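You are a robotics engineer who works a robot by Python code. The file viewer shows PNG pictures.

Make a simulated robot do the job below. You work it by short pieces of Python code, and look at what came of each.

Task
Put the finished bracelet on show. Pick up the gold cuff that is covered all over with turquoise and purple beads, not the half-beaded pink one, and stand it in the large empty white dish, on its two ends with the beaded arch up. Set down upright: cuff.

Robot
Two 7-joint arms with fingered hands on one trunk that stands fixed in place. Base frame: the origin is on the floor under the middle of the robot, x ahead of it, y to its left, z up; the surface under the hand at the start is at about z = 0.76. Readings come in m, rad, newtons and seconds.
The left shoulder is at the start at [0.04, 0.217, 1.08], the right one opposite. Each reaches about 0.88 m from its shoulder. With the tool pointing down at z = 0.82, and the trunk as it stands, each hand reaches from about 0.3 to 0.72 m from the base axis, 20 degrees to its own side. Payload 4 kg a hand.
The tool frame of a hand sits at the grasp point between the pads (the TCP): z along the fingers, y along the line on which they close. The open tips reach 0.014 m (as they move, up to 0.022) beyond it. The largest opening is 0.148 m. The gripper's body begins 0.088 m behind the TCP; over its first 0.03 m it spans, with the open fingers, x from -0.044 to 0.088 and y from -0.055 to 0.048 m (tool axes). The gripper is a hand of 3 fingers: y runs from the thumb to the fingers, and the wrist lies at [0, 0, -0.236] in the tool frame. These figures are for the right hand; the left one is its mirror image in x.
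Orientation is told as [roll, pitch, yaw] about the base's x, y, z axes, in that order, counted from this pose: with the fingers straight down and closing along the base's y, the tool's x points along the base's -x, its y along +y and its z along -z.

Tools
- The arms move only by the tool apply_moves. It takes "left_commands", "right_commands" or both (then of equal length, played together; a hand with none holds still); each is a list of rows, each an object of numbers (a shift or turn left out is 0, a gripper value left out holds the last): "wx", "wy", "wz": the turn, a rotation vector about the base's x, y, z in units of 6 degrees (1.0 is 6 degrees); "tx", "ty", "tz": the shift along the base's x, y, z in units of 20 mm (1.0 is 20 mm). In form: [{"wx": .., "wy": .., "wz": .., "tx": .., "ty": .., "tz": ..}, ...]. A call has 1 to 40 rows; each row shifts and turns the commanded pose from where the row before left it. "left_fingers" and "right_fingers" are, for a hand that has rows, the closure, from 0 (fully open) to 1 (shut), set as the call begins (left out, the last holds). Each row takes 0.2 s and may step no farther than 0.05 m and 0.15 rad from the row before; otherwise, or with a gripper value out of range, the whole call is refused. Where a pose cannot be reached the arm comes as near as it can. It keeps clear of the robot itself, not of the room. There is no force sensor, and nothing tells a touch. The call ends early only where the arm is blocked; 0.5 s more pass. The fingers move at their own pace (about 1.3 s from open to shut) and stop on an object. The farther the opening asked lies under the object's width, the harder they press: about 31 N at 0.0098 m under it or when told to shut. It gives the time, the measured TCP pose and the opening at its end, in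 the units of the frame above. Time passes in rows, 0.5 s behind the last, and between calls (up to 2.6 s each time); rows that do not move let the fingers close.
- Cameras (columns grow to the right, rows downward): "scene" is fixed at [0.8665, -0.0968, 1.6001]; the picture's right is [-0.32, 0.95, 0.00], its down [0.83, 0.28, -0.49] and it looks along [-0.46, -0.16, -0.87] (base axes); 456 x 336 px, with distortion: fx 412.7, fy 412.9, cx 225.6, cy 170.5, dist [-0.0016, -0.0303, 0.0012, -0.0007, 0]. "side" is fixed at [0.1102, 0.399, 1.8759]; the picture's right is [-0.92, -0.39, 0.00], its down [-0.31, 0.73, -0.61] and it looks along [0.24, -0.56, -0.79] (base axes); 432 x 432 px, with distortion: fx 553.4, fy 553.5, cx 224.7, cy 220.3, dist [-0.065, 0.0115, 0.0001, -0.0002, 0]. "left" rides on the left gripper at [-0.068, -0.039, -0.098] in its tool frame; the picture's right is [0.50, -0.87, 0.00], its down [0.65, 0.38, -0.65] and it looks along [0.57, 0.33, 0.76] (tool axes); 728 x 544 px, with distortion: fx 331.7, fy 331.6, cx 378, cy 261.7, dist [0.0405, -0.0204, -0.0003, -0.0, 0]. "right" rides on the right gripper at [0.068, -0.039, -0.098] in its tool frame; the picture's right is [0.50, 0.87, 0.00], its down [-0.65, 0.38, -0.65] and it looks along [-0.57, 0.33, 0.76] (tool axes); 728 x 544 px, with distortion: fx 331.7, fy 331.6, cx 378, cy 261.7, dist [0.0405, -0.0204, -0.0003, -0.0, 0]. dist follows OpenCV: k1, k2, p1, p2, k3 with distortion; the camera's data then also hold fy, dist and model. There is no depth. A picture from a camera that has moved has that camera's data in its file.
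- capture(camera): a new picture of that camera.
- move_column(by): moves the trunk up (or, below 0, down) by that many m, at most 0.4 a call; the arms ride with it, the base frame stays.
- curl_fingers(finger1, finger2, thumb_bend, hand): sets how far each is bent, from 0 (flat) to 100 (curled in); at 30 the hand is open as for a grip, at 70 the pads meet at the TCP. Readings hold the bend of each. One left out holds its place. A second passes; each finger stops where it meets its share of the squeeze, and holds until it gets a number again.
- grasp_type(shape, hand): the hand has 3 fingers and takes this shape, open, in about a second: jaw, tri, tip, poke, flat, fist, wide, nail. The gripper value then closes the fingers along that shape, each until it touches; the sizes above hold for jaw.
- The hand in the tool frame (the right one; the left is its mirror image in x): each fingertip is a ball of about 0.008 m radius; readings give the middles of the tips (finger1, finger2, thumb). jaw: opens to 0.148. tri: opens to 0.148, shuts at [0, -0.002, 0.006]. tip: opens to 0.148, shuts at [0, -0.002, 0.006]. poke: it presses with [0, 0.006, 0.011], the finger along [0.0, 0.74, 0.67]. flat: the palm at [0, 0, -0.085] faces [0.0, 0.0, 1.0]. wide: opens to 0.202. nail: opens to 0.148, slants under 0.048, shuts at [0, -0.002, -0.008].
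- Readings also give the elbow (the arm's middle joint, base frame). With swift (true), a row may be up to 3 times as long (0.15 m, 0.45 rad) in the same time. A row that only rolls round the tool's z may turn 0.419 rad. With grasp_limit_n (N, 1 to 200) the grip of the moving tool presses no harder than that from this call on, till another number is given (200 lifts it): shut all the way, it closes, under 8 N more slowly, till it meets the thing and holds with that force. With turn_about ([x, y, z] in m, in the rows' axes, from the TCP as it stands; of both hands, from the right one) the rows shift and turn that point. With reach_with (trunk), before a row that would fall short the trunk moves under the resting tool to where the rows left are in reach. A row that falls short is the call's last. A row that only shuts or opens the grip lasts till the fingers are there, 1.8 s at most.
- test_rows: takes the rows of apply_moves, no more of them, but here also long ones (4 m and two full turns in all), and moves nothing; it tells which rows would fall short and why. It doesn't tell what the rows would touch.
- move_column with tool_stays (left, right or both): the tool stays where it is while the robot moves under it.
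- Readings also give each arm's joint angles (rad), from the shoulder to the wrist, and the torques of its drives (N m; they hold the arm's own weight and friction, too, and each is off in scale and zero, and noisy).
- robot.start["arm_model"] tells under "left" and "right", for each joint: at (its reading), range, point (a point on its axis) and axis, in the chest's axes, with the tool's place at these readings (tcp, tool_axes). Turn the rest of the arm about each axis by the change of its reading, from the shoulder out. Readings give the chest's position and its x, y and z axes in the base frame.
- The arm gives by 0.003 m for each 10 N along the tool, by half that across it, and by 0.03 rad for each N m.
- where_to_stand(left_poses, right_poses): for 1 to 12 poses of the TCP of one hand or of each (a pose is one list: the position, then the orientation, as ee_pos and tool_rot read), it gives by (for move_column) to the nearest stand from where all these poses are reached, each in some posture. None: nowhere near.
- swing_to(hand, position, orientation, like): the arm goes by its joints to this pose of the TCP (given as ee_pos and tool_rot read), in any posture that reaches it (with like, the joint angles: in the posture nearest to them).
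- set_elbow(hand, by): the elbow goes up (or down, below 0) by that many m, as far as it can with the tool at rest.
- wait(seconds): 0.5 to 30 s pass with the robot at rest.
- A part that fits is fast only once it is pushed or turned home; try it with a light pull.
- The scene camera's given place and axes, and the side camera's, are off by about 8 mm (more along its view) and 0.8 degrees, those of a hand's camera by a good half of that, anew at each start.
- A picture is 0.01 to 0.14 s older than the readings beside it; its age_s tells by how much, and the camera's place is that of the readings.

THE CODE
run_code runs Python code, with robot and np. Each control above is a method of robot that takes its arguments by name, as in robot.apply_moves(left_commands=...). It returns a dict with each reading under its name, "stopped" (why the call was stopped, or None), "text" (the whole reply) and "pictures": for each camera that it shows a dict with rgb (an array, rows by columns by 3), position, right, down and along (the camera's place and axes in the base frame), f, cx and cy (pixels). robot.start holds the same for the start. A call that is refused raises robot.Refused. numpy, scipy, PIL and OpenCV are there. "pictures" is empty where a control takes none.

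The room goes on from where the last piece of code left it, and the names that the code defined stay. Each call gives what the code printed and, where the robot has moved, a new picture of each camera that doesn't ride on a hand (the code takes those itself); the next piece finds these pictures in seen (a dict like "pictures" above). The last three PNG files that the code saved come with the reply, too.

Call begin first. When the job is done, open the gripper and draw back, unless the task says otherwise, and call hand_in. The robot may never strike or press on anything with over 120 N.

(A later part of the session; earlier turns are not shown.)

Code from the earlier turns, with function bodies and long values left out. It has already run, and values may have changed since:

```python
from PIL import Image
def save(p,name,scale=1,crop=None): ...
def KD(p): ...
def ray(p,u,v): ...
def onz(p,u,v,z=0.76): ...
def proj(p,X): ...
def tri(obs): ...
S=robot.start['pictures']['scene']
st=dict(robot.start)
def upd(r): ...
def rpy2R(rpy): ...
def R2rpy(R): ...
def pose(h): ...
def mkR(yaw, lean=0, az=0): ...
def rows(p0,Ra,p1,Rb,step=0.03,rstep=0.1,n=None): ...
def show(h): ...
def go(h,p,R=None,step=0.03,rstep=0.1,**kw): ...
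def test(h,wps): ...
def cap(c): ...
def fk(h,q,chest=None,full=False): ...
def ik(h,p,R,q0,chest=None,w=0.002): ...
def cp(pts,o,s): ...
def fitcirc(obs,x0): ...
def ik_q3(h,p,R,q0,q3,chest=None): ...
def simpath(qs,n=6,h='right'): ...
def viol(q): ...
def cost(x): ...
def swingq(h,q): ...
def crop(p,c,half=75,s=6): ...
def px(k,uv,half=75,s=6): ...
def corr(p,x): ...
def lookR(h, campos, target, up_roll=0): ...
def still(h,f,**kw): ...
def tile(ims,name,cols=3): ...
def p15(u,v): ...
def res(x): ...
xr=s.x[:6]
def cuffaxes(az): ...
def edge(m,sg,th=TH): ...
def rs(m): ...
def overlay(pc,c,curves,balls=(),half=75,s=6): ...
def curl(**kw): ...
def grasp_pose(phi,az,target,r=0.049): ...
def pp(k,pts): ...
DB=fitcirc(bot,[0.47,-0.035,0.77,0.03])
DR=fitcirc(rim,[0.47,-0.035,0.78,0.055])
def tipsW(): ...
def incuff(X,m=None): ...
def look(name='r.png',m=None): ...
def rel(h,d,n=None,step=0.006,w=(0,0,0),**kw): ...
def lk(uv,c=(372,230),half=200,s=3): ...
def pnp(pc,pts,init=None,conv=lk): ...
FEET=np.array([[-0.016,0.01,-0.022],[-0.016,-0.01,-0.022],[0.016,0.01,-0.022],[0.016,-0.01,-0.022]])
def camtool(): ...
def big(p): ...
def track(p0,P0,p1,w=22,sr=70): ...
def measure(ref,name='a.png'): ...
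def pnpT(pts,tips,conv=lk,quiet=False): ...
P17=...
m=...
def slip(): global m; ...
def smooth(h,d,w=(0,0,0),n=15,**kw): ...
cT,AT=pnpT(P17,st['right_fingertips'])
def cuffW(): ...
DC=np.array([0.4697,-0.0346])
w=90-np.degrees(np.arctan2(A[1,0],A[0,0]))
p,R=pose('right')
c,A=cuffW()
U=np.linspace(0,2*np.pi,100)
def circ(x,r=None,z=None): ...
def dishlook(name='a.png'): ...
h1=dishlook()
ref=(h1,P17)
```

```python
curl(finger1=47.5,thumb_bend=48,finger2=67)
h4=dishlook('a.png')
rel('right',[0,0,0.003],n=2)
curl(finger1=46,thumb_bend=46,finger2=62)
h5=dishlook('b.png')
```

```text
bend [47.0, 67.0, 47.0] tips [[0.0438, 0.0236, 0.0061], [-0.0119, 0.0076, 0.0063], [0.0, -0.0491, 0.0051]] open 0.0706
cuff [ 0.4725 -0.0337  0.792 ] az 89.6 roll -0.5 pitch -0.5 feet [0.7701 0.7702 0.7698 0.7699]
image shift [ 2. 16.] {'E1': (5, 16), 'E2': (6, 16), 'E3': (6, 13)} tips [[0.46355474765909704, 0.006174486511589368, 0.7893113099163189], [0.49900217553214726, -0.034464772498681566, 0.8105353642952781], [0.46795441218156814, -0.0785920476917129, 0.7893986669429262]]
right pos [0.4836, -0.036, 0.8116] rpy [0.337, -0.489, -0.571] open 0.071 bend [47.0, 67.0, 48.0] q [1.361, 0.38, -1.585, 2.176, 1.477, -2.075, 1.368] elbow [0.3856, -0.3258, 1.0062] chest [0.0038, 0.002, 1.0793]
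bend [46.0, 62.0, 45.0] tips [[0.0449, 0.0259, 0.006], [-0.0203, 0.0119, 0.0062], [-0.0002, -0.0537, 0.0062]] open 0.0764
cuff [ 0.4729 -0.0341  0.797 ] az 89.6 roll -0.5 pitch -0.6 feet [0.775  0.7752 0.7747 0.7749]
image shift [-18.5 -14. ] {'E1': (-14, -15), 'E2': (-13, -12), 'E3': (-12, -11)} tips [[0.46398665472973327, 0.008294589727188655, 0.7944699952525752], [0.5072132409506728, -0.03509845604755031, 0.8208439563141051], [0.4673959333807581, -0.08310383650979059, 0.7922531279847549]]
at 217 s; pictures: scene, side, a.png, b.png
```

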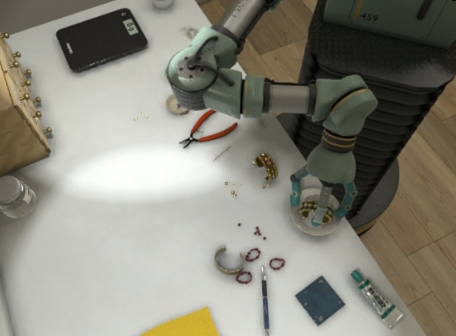

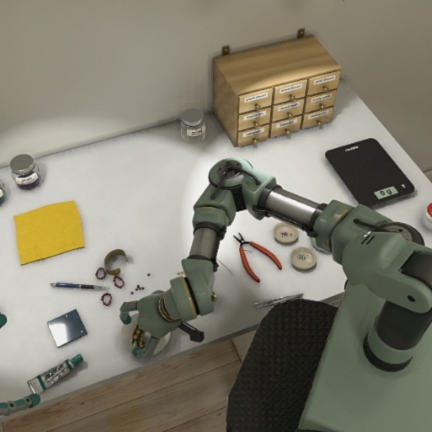

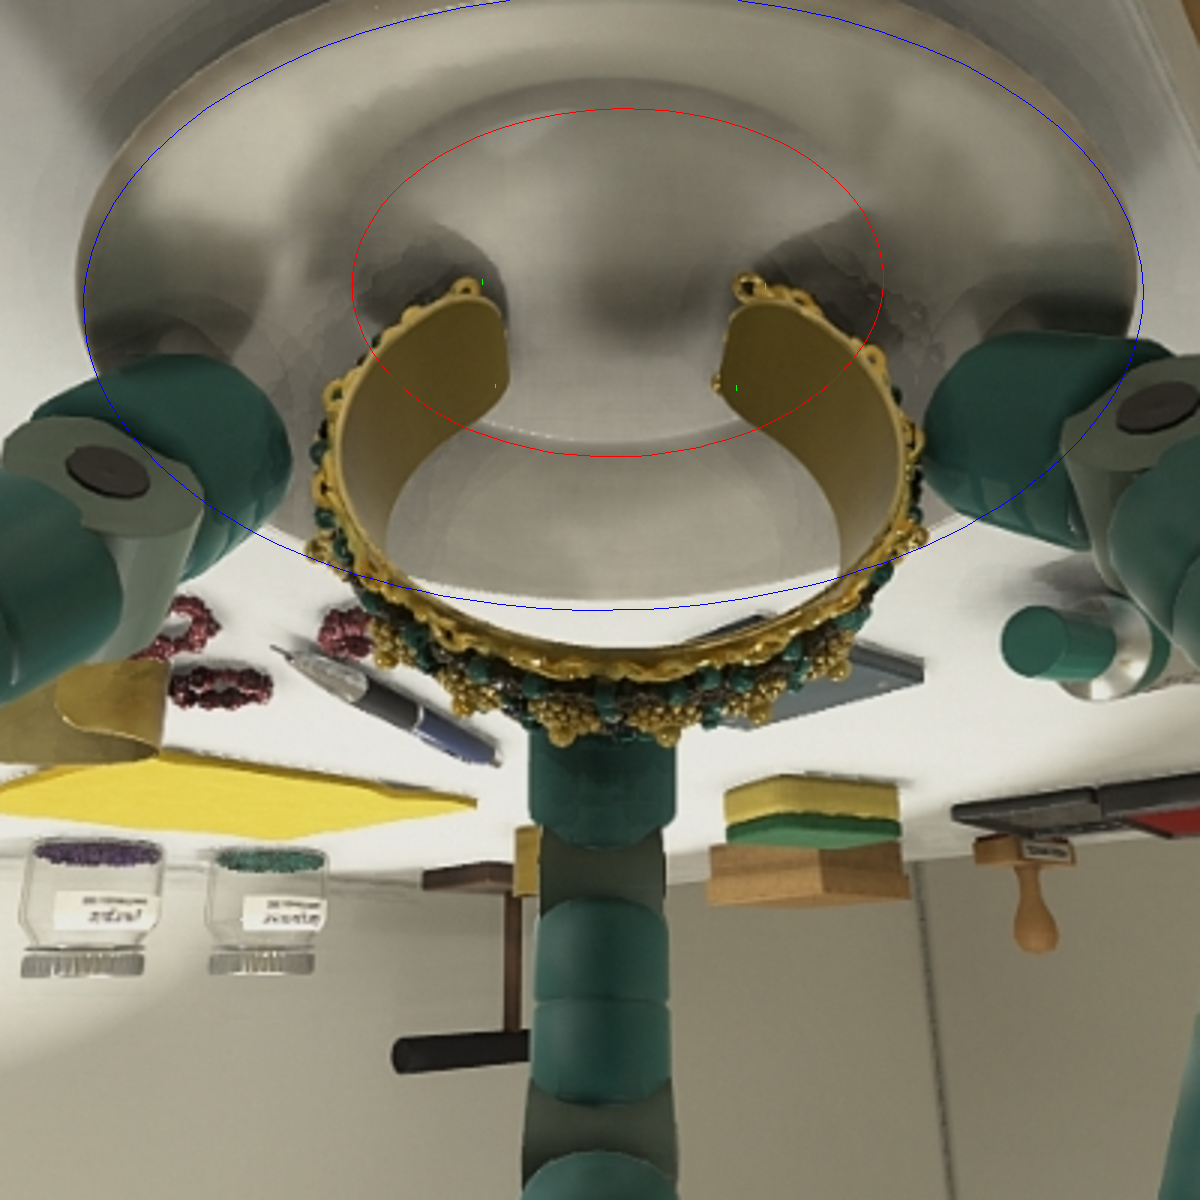

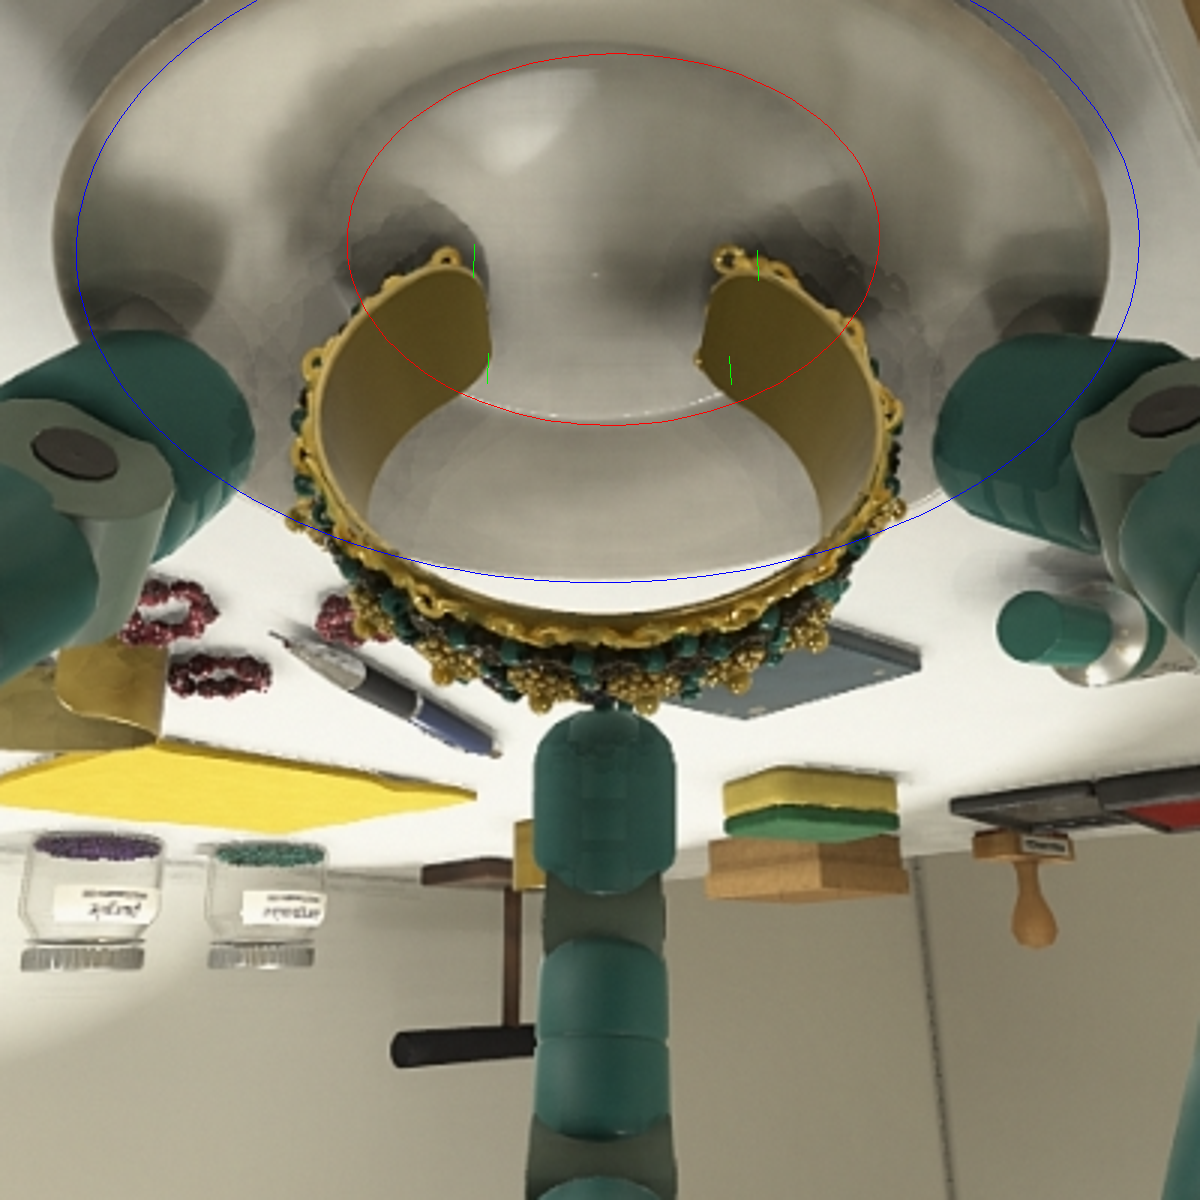

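```python
rel('right',[0,0,0.009],n=4)
h6=dishlook('a.png')
curl(finger1=44,thumb_bend=44,finger2=52)
smooth('right',[0,0,0.045],n=8)
h7=dishlook('b.png')
```

```text
right pos [0.4835, -0.0364, 0.8203] rpy [0.338, -0.489, -0.571] open 0.075 bend [46.0, 62.0, 46.0] q [1.384, 0.379, -1.581, 2.183, 1.503, -2.079, 1.377] elbow [0.383, -0.3266, 1.0143] chest [0.0037, 0.002, 1.0793]
cuff [ 0.4722 -0.0344  0.8043] az 89.6 roll -0.5 pitch -0.6 feet [0.7823 0.7825 0.782  0.7822]
image shift [-14. -61.] {'E1': (-14, -70), 'E2': (-17, -68), 'E3': (-15, -61)} tips [[0.46327463535625296, 0.007998846428758442, 0.8017933238850682], [0.5059895963613263, -0.03544171739471663, 0.8282893522862012], [0.4669656654215362, -0.08130641522822049, 0.7997668645502432]]
bend [44.0, 52.0, 45.0] tips [[0.0485, 0.028, 0.0054], [-0.0361, 0.0199, 0.0063], [0.0003, -0.0569, 0.0055]] open 0.0816
right pos [0.4835, -0.0351, 0.8654] rpy [0.337, -0.486, -0.569] open 0.0817 bend [44.0, 52.0, 45.0] q [1.494, 0.375, -1.546, 2.204, 1.649, -2.105, 1.41] elbow [0.392, -0.3255, 1.0528] chest [0.0056, 0.0006, 1.0805]
cuff [ 0.4721 -0.0331  0.8494] az 89.7 roll -0.5 pitch -0.4 feet [0.8275 0.8276 0.8272 0.8274]
image shift [-15.5  22. ] {'E3': (-31, 18)} tips [[0.46093448377079793, 0.012818708904648445, 0.8464262071735462], [0.5219036414368704, -0.0353100638861002, 0.883369312662204], [0.46476960297569536, -0.08470478176392117, 0.8440344236336653]]
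at 221 s; pictures: scene, side, a.png, b.png
```

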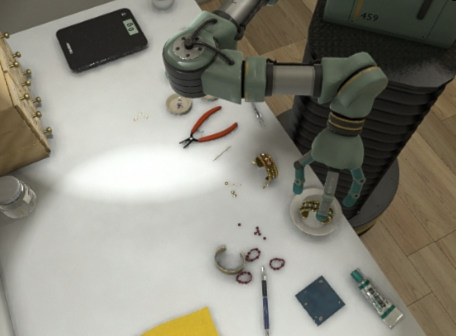

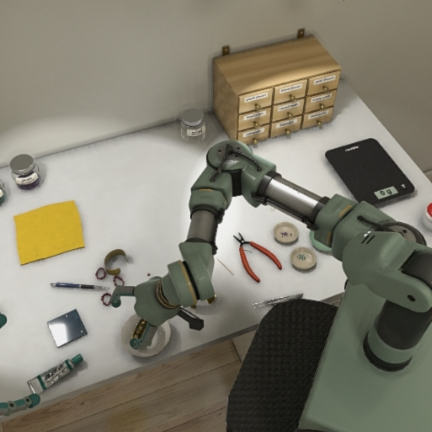

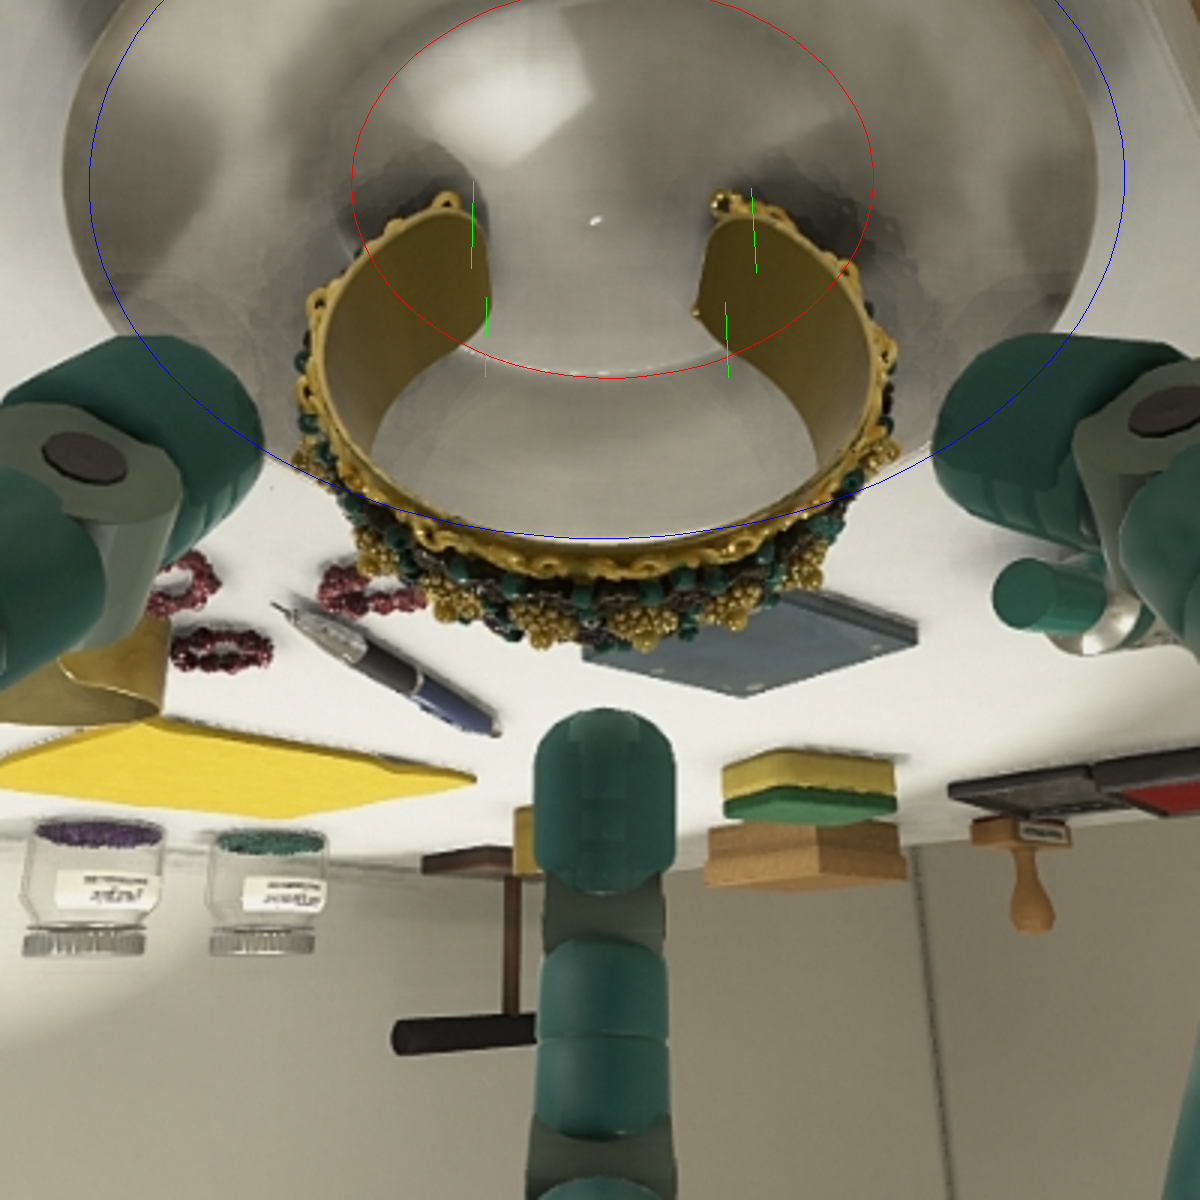

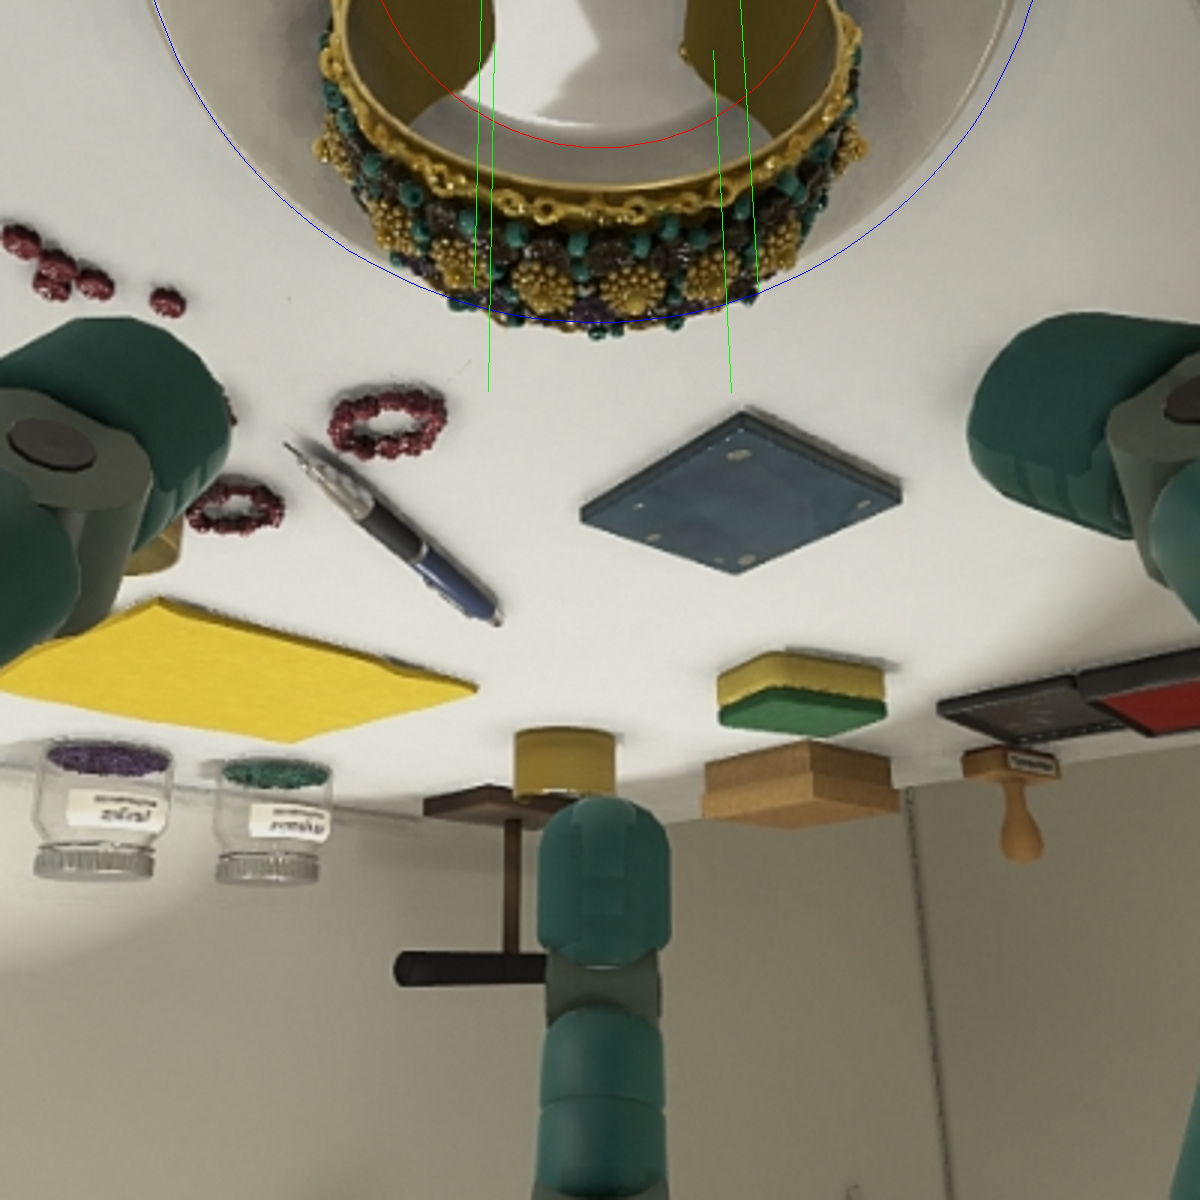

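```python
smooth('right',[0,0,0.06],n=6)
upd(robot.grasp_type(shape='jaw',hand='right'))
go('right',[0.53,-0.32,0.96],mkR(-30,20,-10))
p,R=lookR('left',np.array([0.58,0.13,0.99]),[0.47,-0.035,0.86],0)
print(p,R[:,2]);r=test('left',[(p,R)])
if 'every row' in r['text']: go('left',p,R)
upd(robot.wait(seconds=3))
Lf=cap('left');save(Lf,'l.png',1.5)
c=tuple(int(x) for x in proj(Lf,[0.47,-0.037,0.79])[0]);crop(Lf,c,100,5).rotate(180).save('lz.png')
Sn=cap('scene');Sdn=cap('side')
tile([Image.fromarray(x['rgb']).resize((912,672),Image.LANCZOS) for x in (S,Sn)],'cmp.png',2)
```

```text
right pos [0.4848, -0.0366, 0.9255] rpy [0.337, -0.485, -0.571] open 0.0817 bend [44.0, 52.0, 45.0] q [1.653, 0.377, -1.492, 2.194, 1.834, -2.108, 1.408] elbow [0.388, -0.3243, 1.111] chest [0.006, 0.0003, 1.0768]
right pos [0.5302, -0.3208, 0.9595] rpy [0.13, -0.324, -0.541] open 0.1461 bend [30.0, 30.0, 31.0] q [1.651, 0.981, -1.293, 1.895, 2.136, -2.112, 0.548] elbow [0.2643, -0.5044, 1.0942] chest [0.005, 0.0003, 1.0676]
[0.5234 0.0448 0.9173] [-0.1524 -0.2285 -0.9615]
every row is in reach
left fingertips at the last pose, as now bent (base frame): [[0.486, 0.116, 0.9], [0.479, -0.021, 0.933], [0.604, 0.037, 0.9]]
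left pos [0.5235, 0.0452, 0.9162] rpy [0.14, 0.236, 1.516] open 0.1479 bend [30.0, 30.0, 30.0] q [1.749, 0.372, -1.614, 1.405, -1.735, 1.812, 0.391] elbow [0.3847, 0.3196, 1.1283] chest [0.0062, -0.0012, 1.0659]
at 233 s; pictures: scene, side, l.png, lz.png, cmp.png
```

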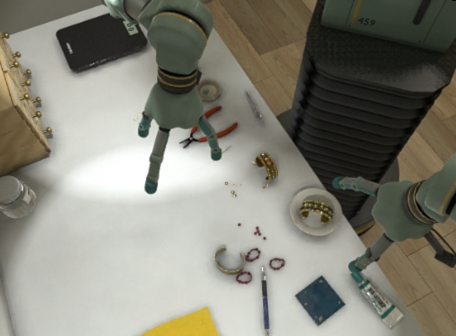

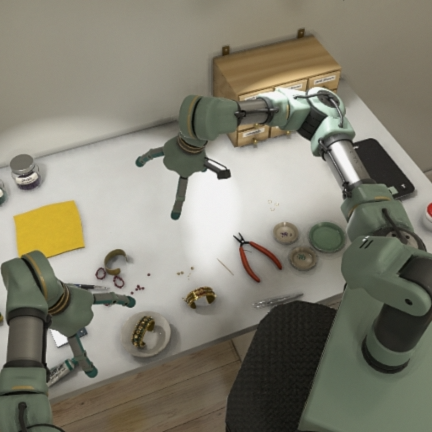

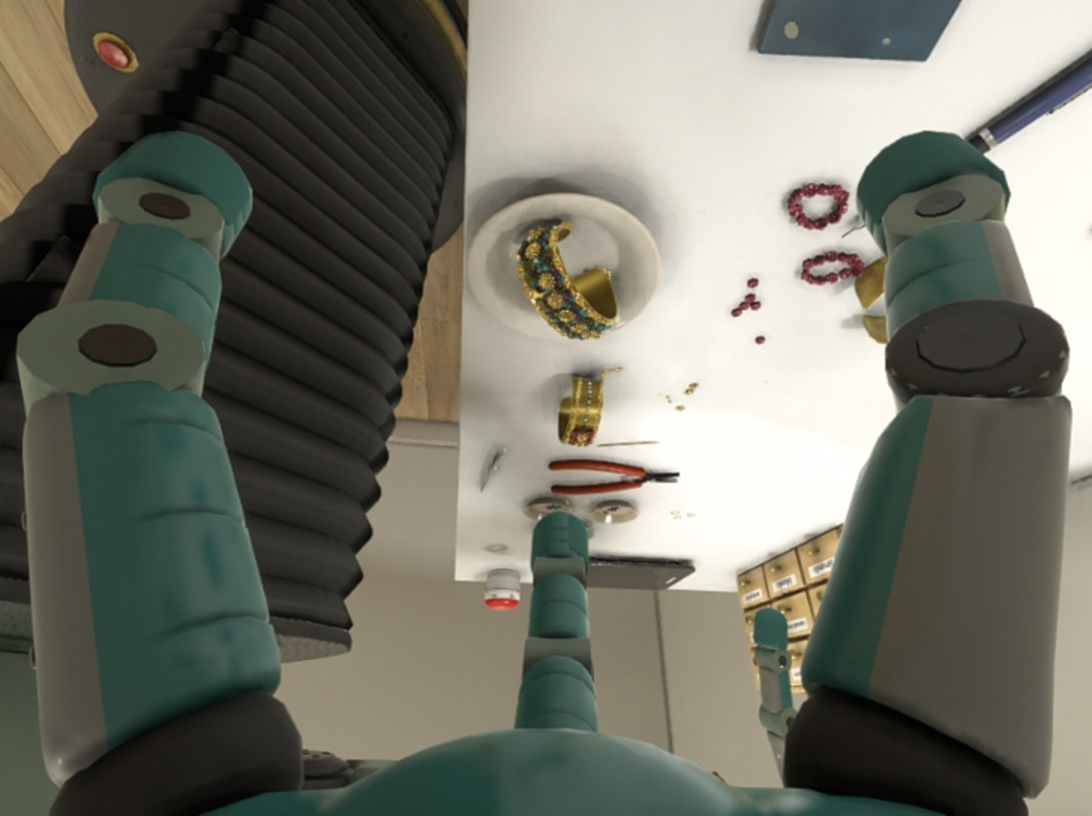

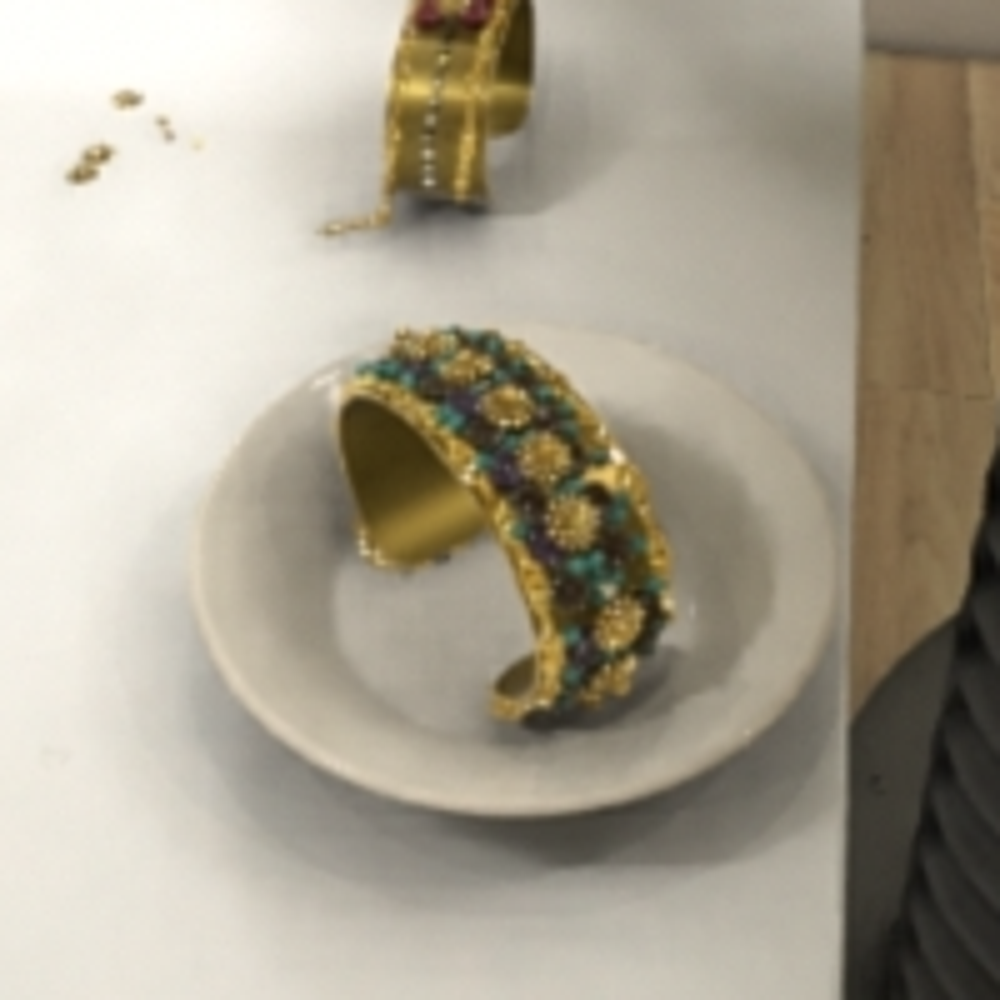

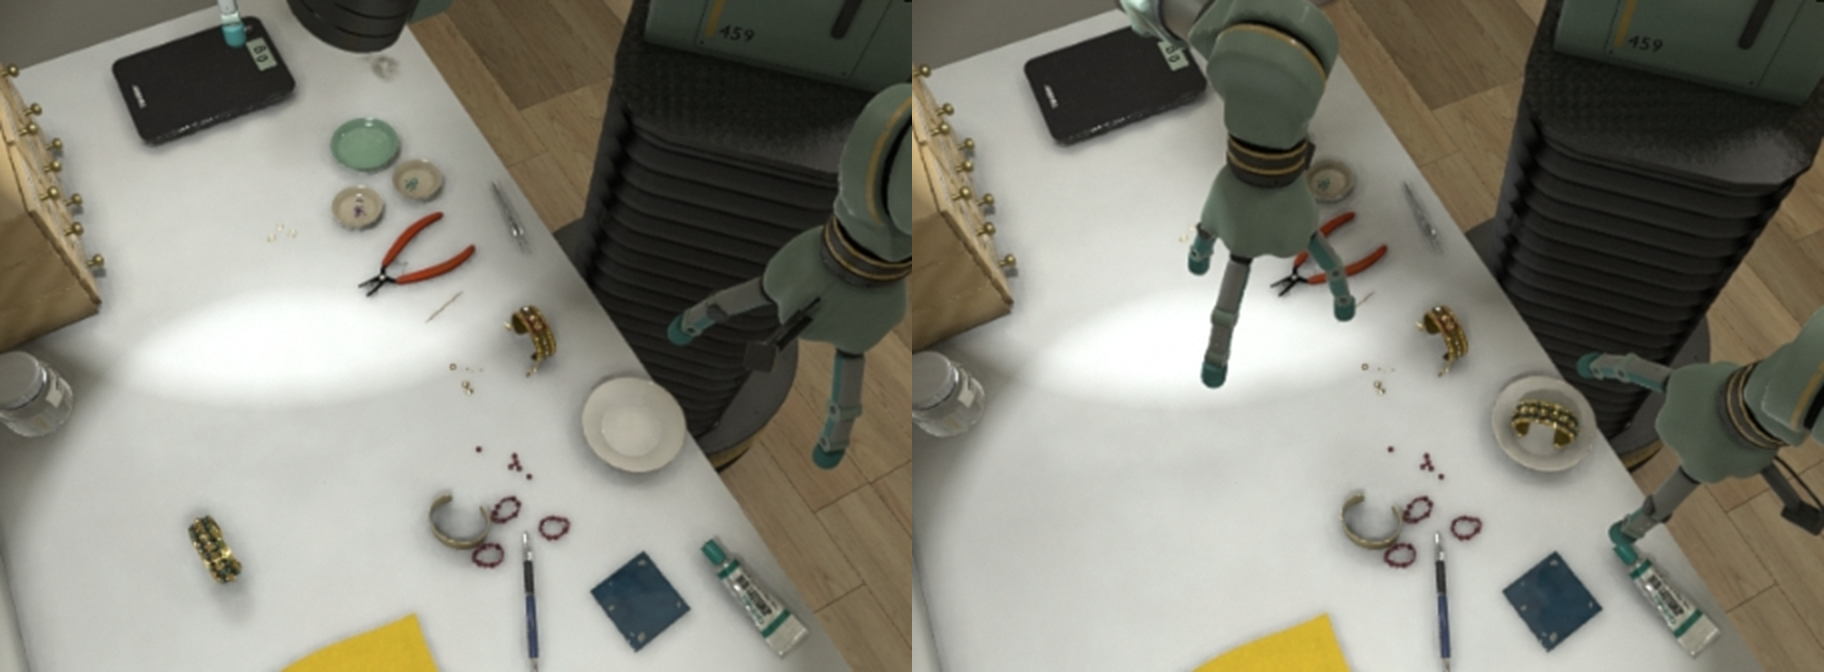

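```python
go('left',[0.52,0.20,1.02])
upd(robot.wait(seconds=3))
Sn=cap('scene');Sdn=cap('side')
tile([crop(Sn,(315,210),45,8),crop(Sdn,(146,335),45,8)],'final.png',2)
print(st['left_opening'],st['right_opening'],st['left_ee_pos'],st['right_ee_pos'])
```

```text
left pos [0.5214, 0.2008, 1.0199] rpy [0.14, 0.238, 1.518] open 0.1479 bend [30.0, 30.0, 30.0] q [2.002, 0.635, -1.735, 1.337, -1.702, 2.105, -0.047] elbow [0.3241, 0.4076, 1.1975] chest [0.0052, -0.001, 1.067]
0.1479 0.1461 [0.5206, 0.201, 1.0208] [0.5274, -0.3202, 0.9582]
at 238 s; pictures: scene, side, final.png
```

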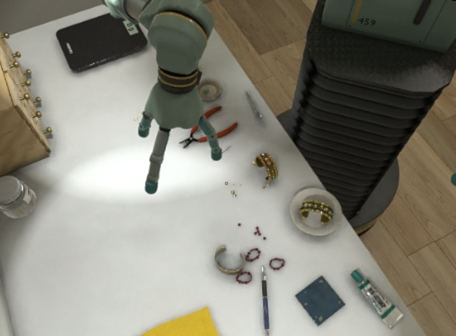

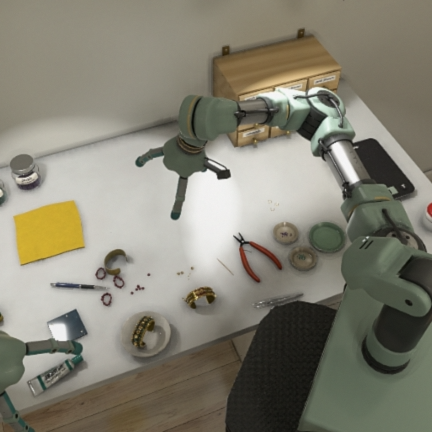

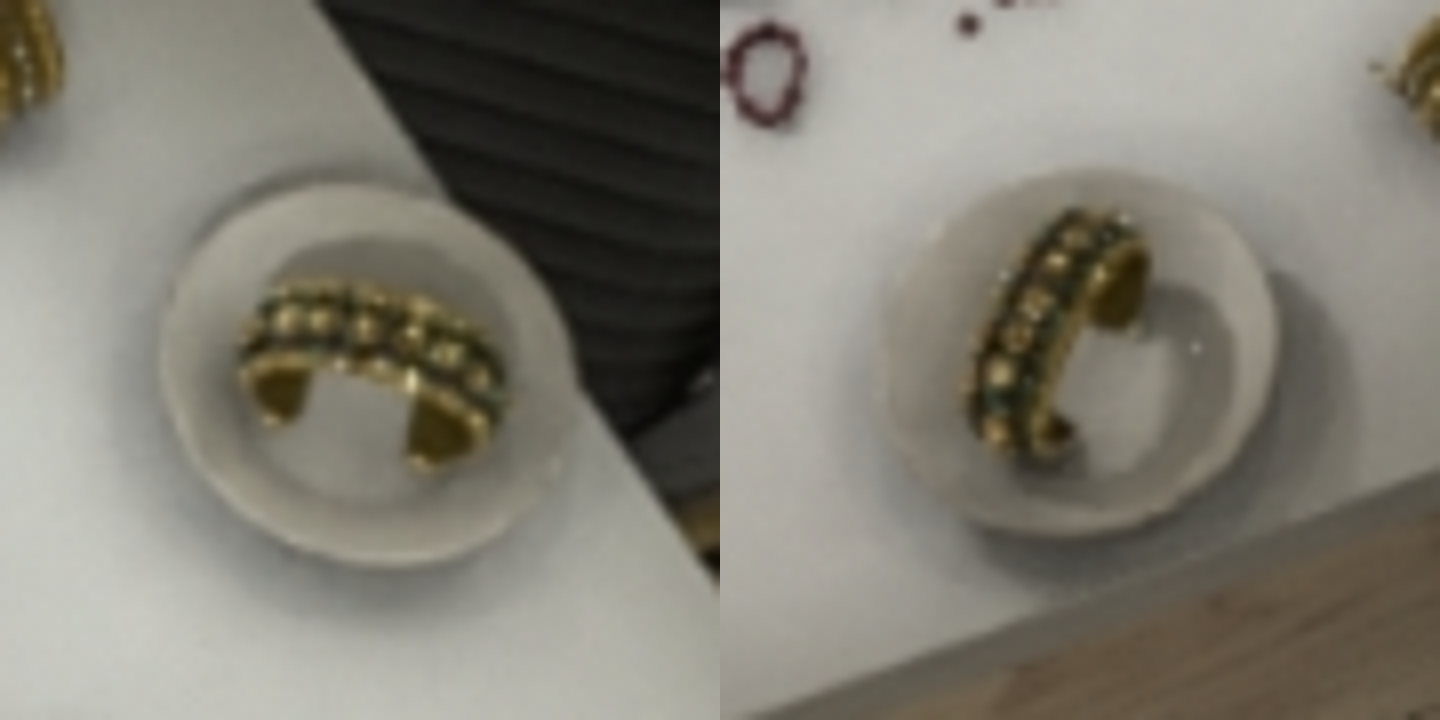

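Request:
hand_in()

```text
Handed in.
```

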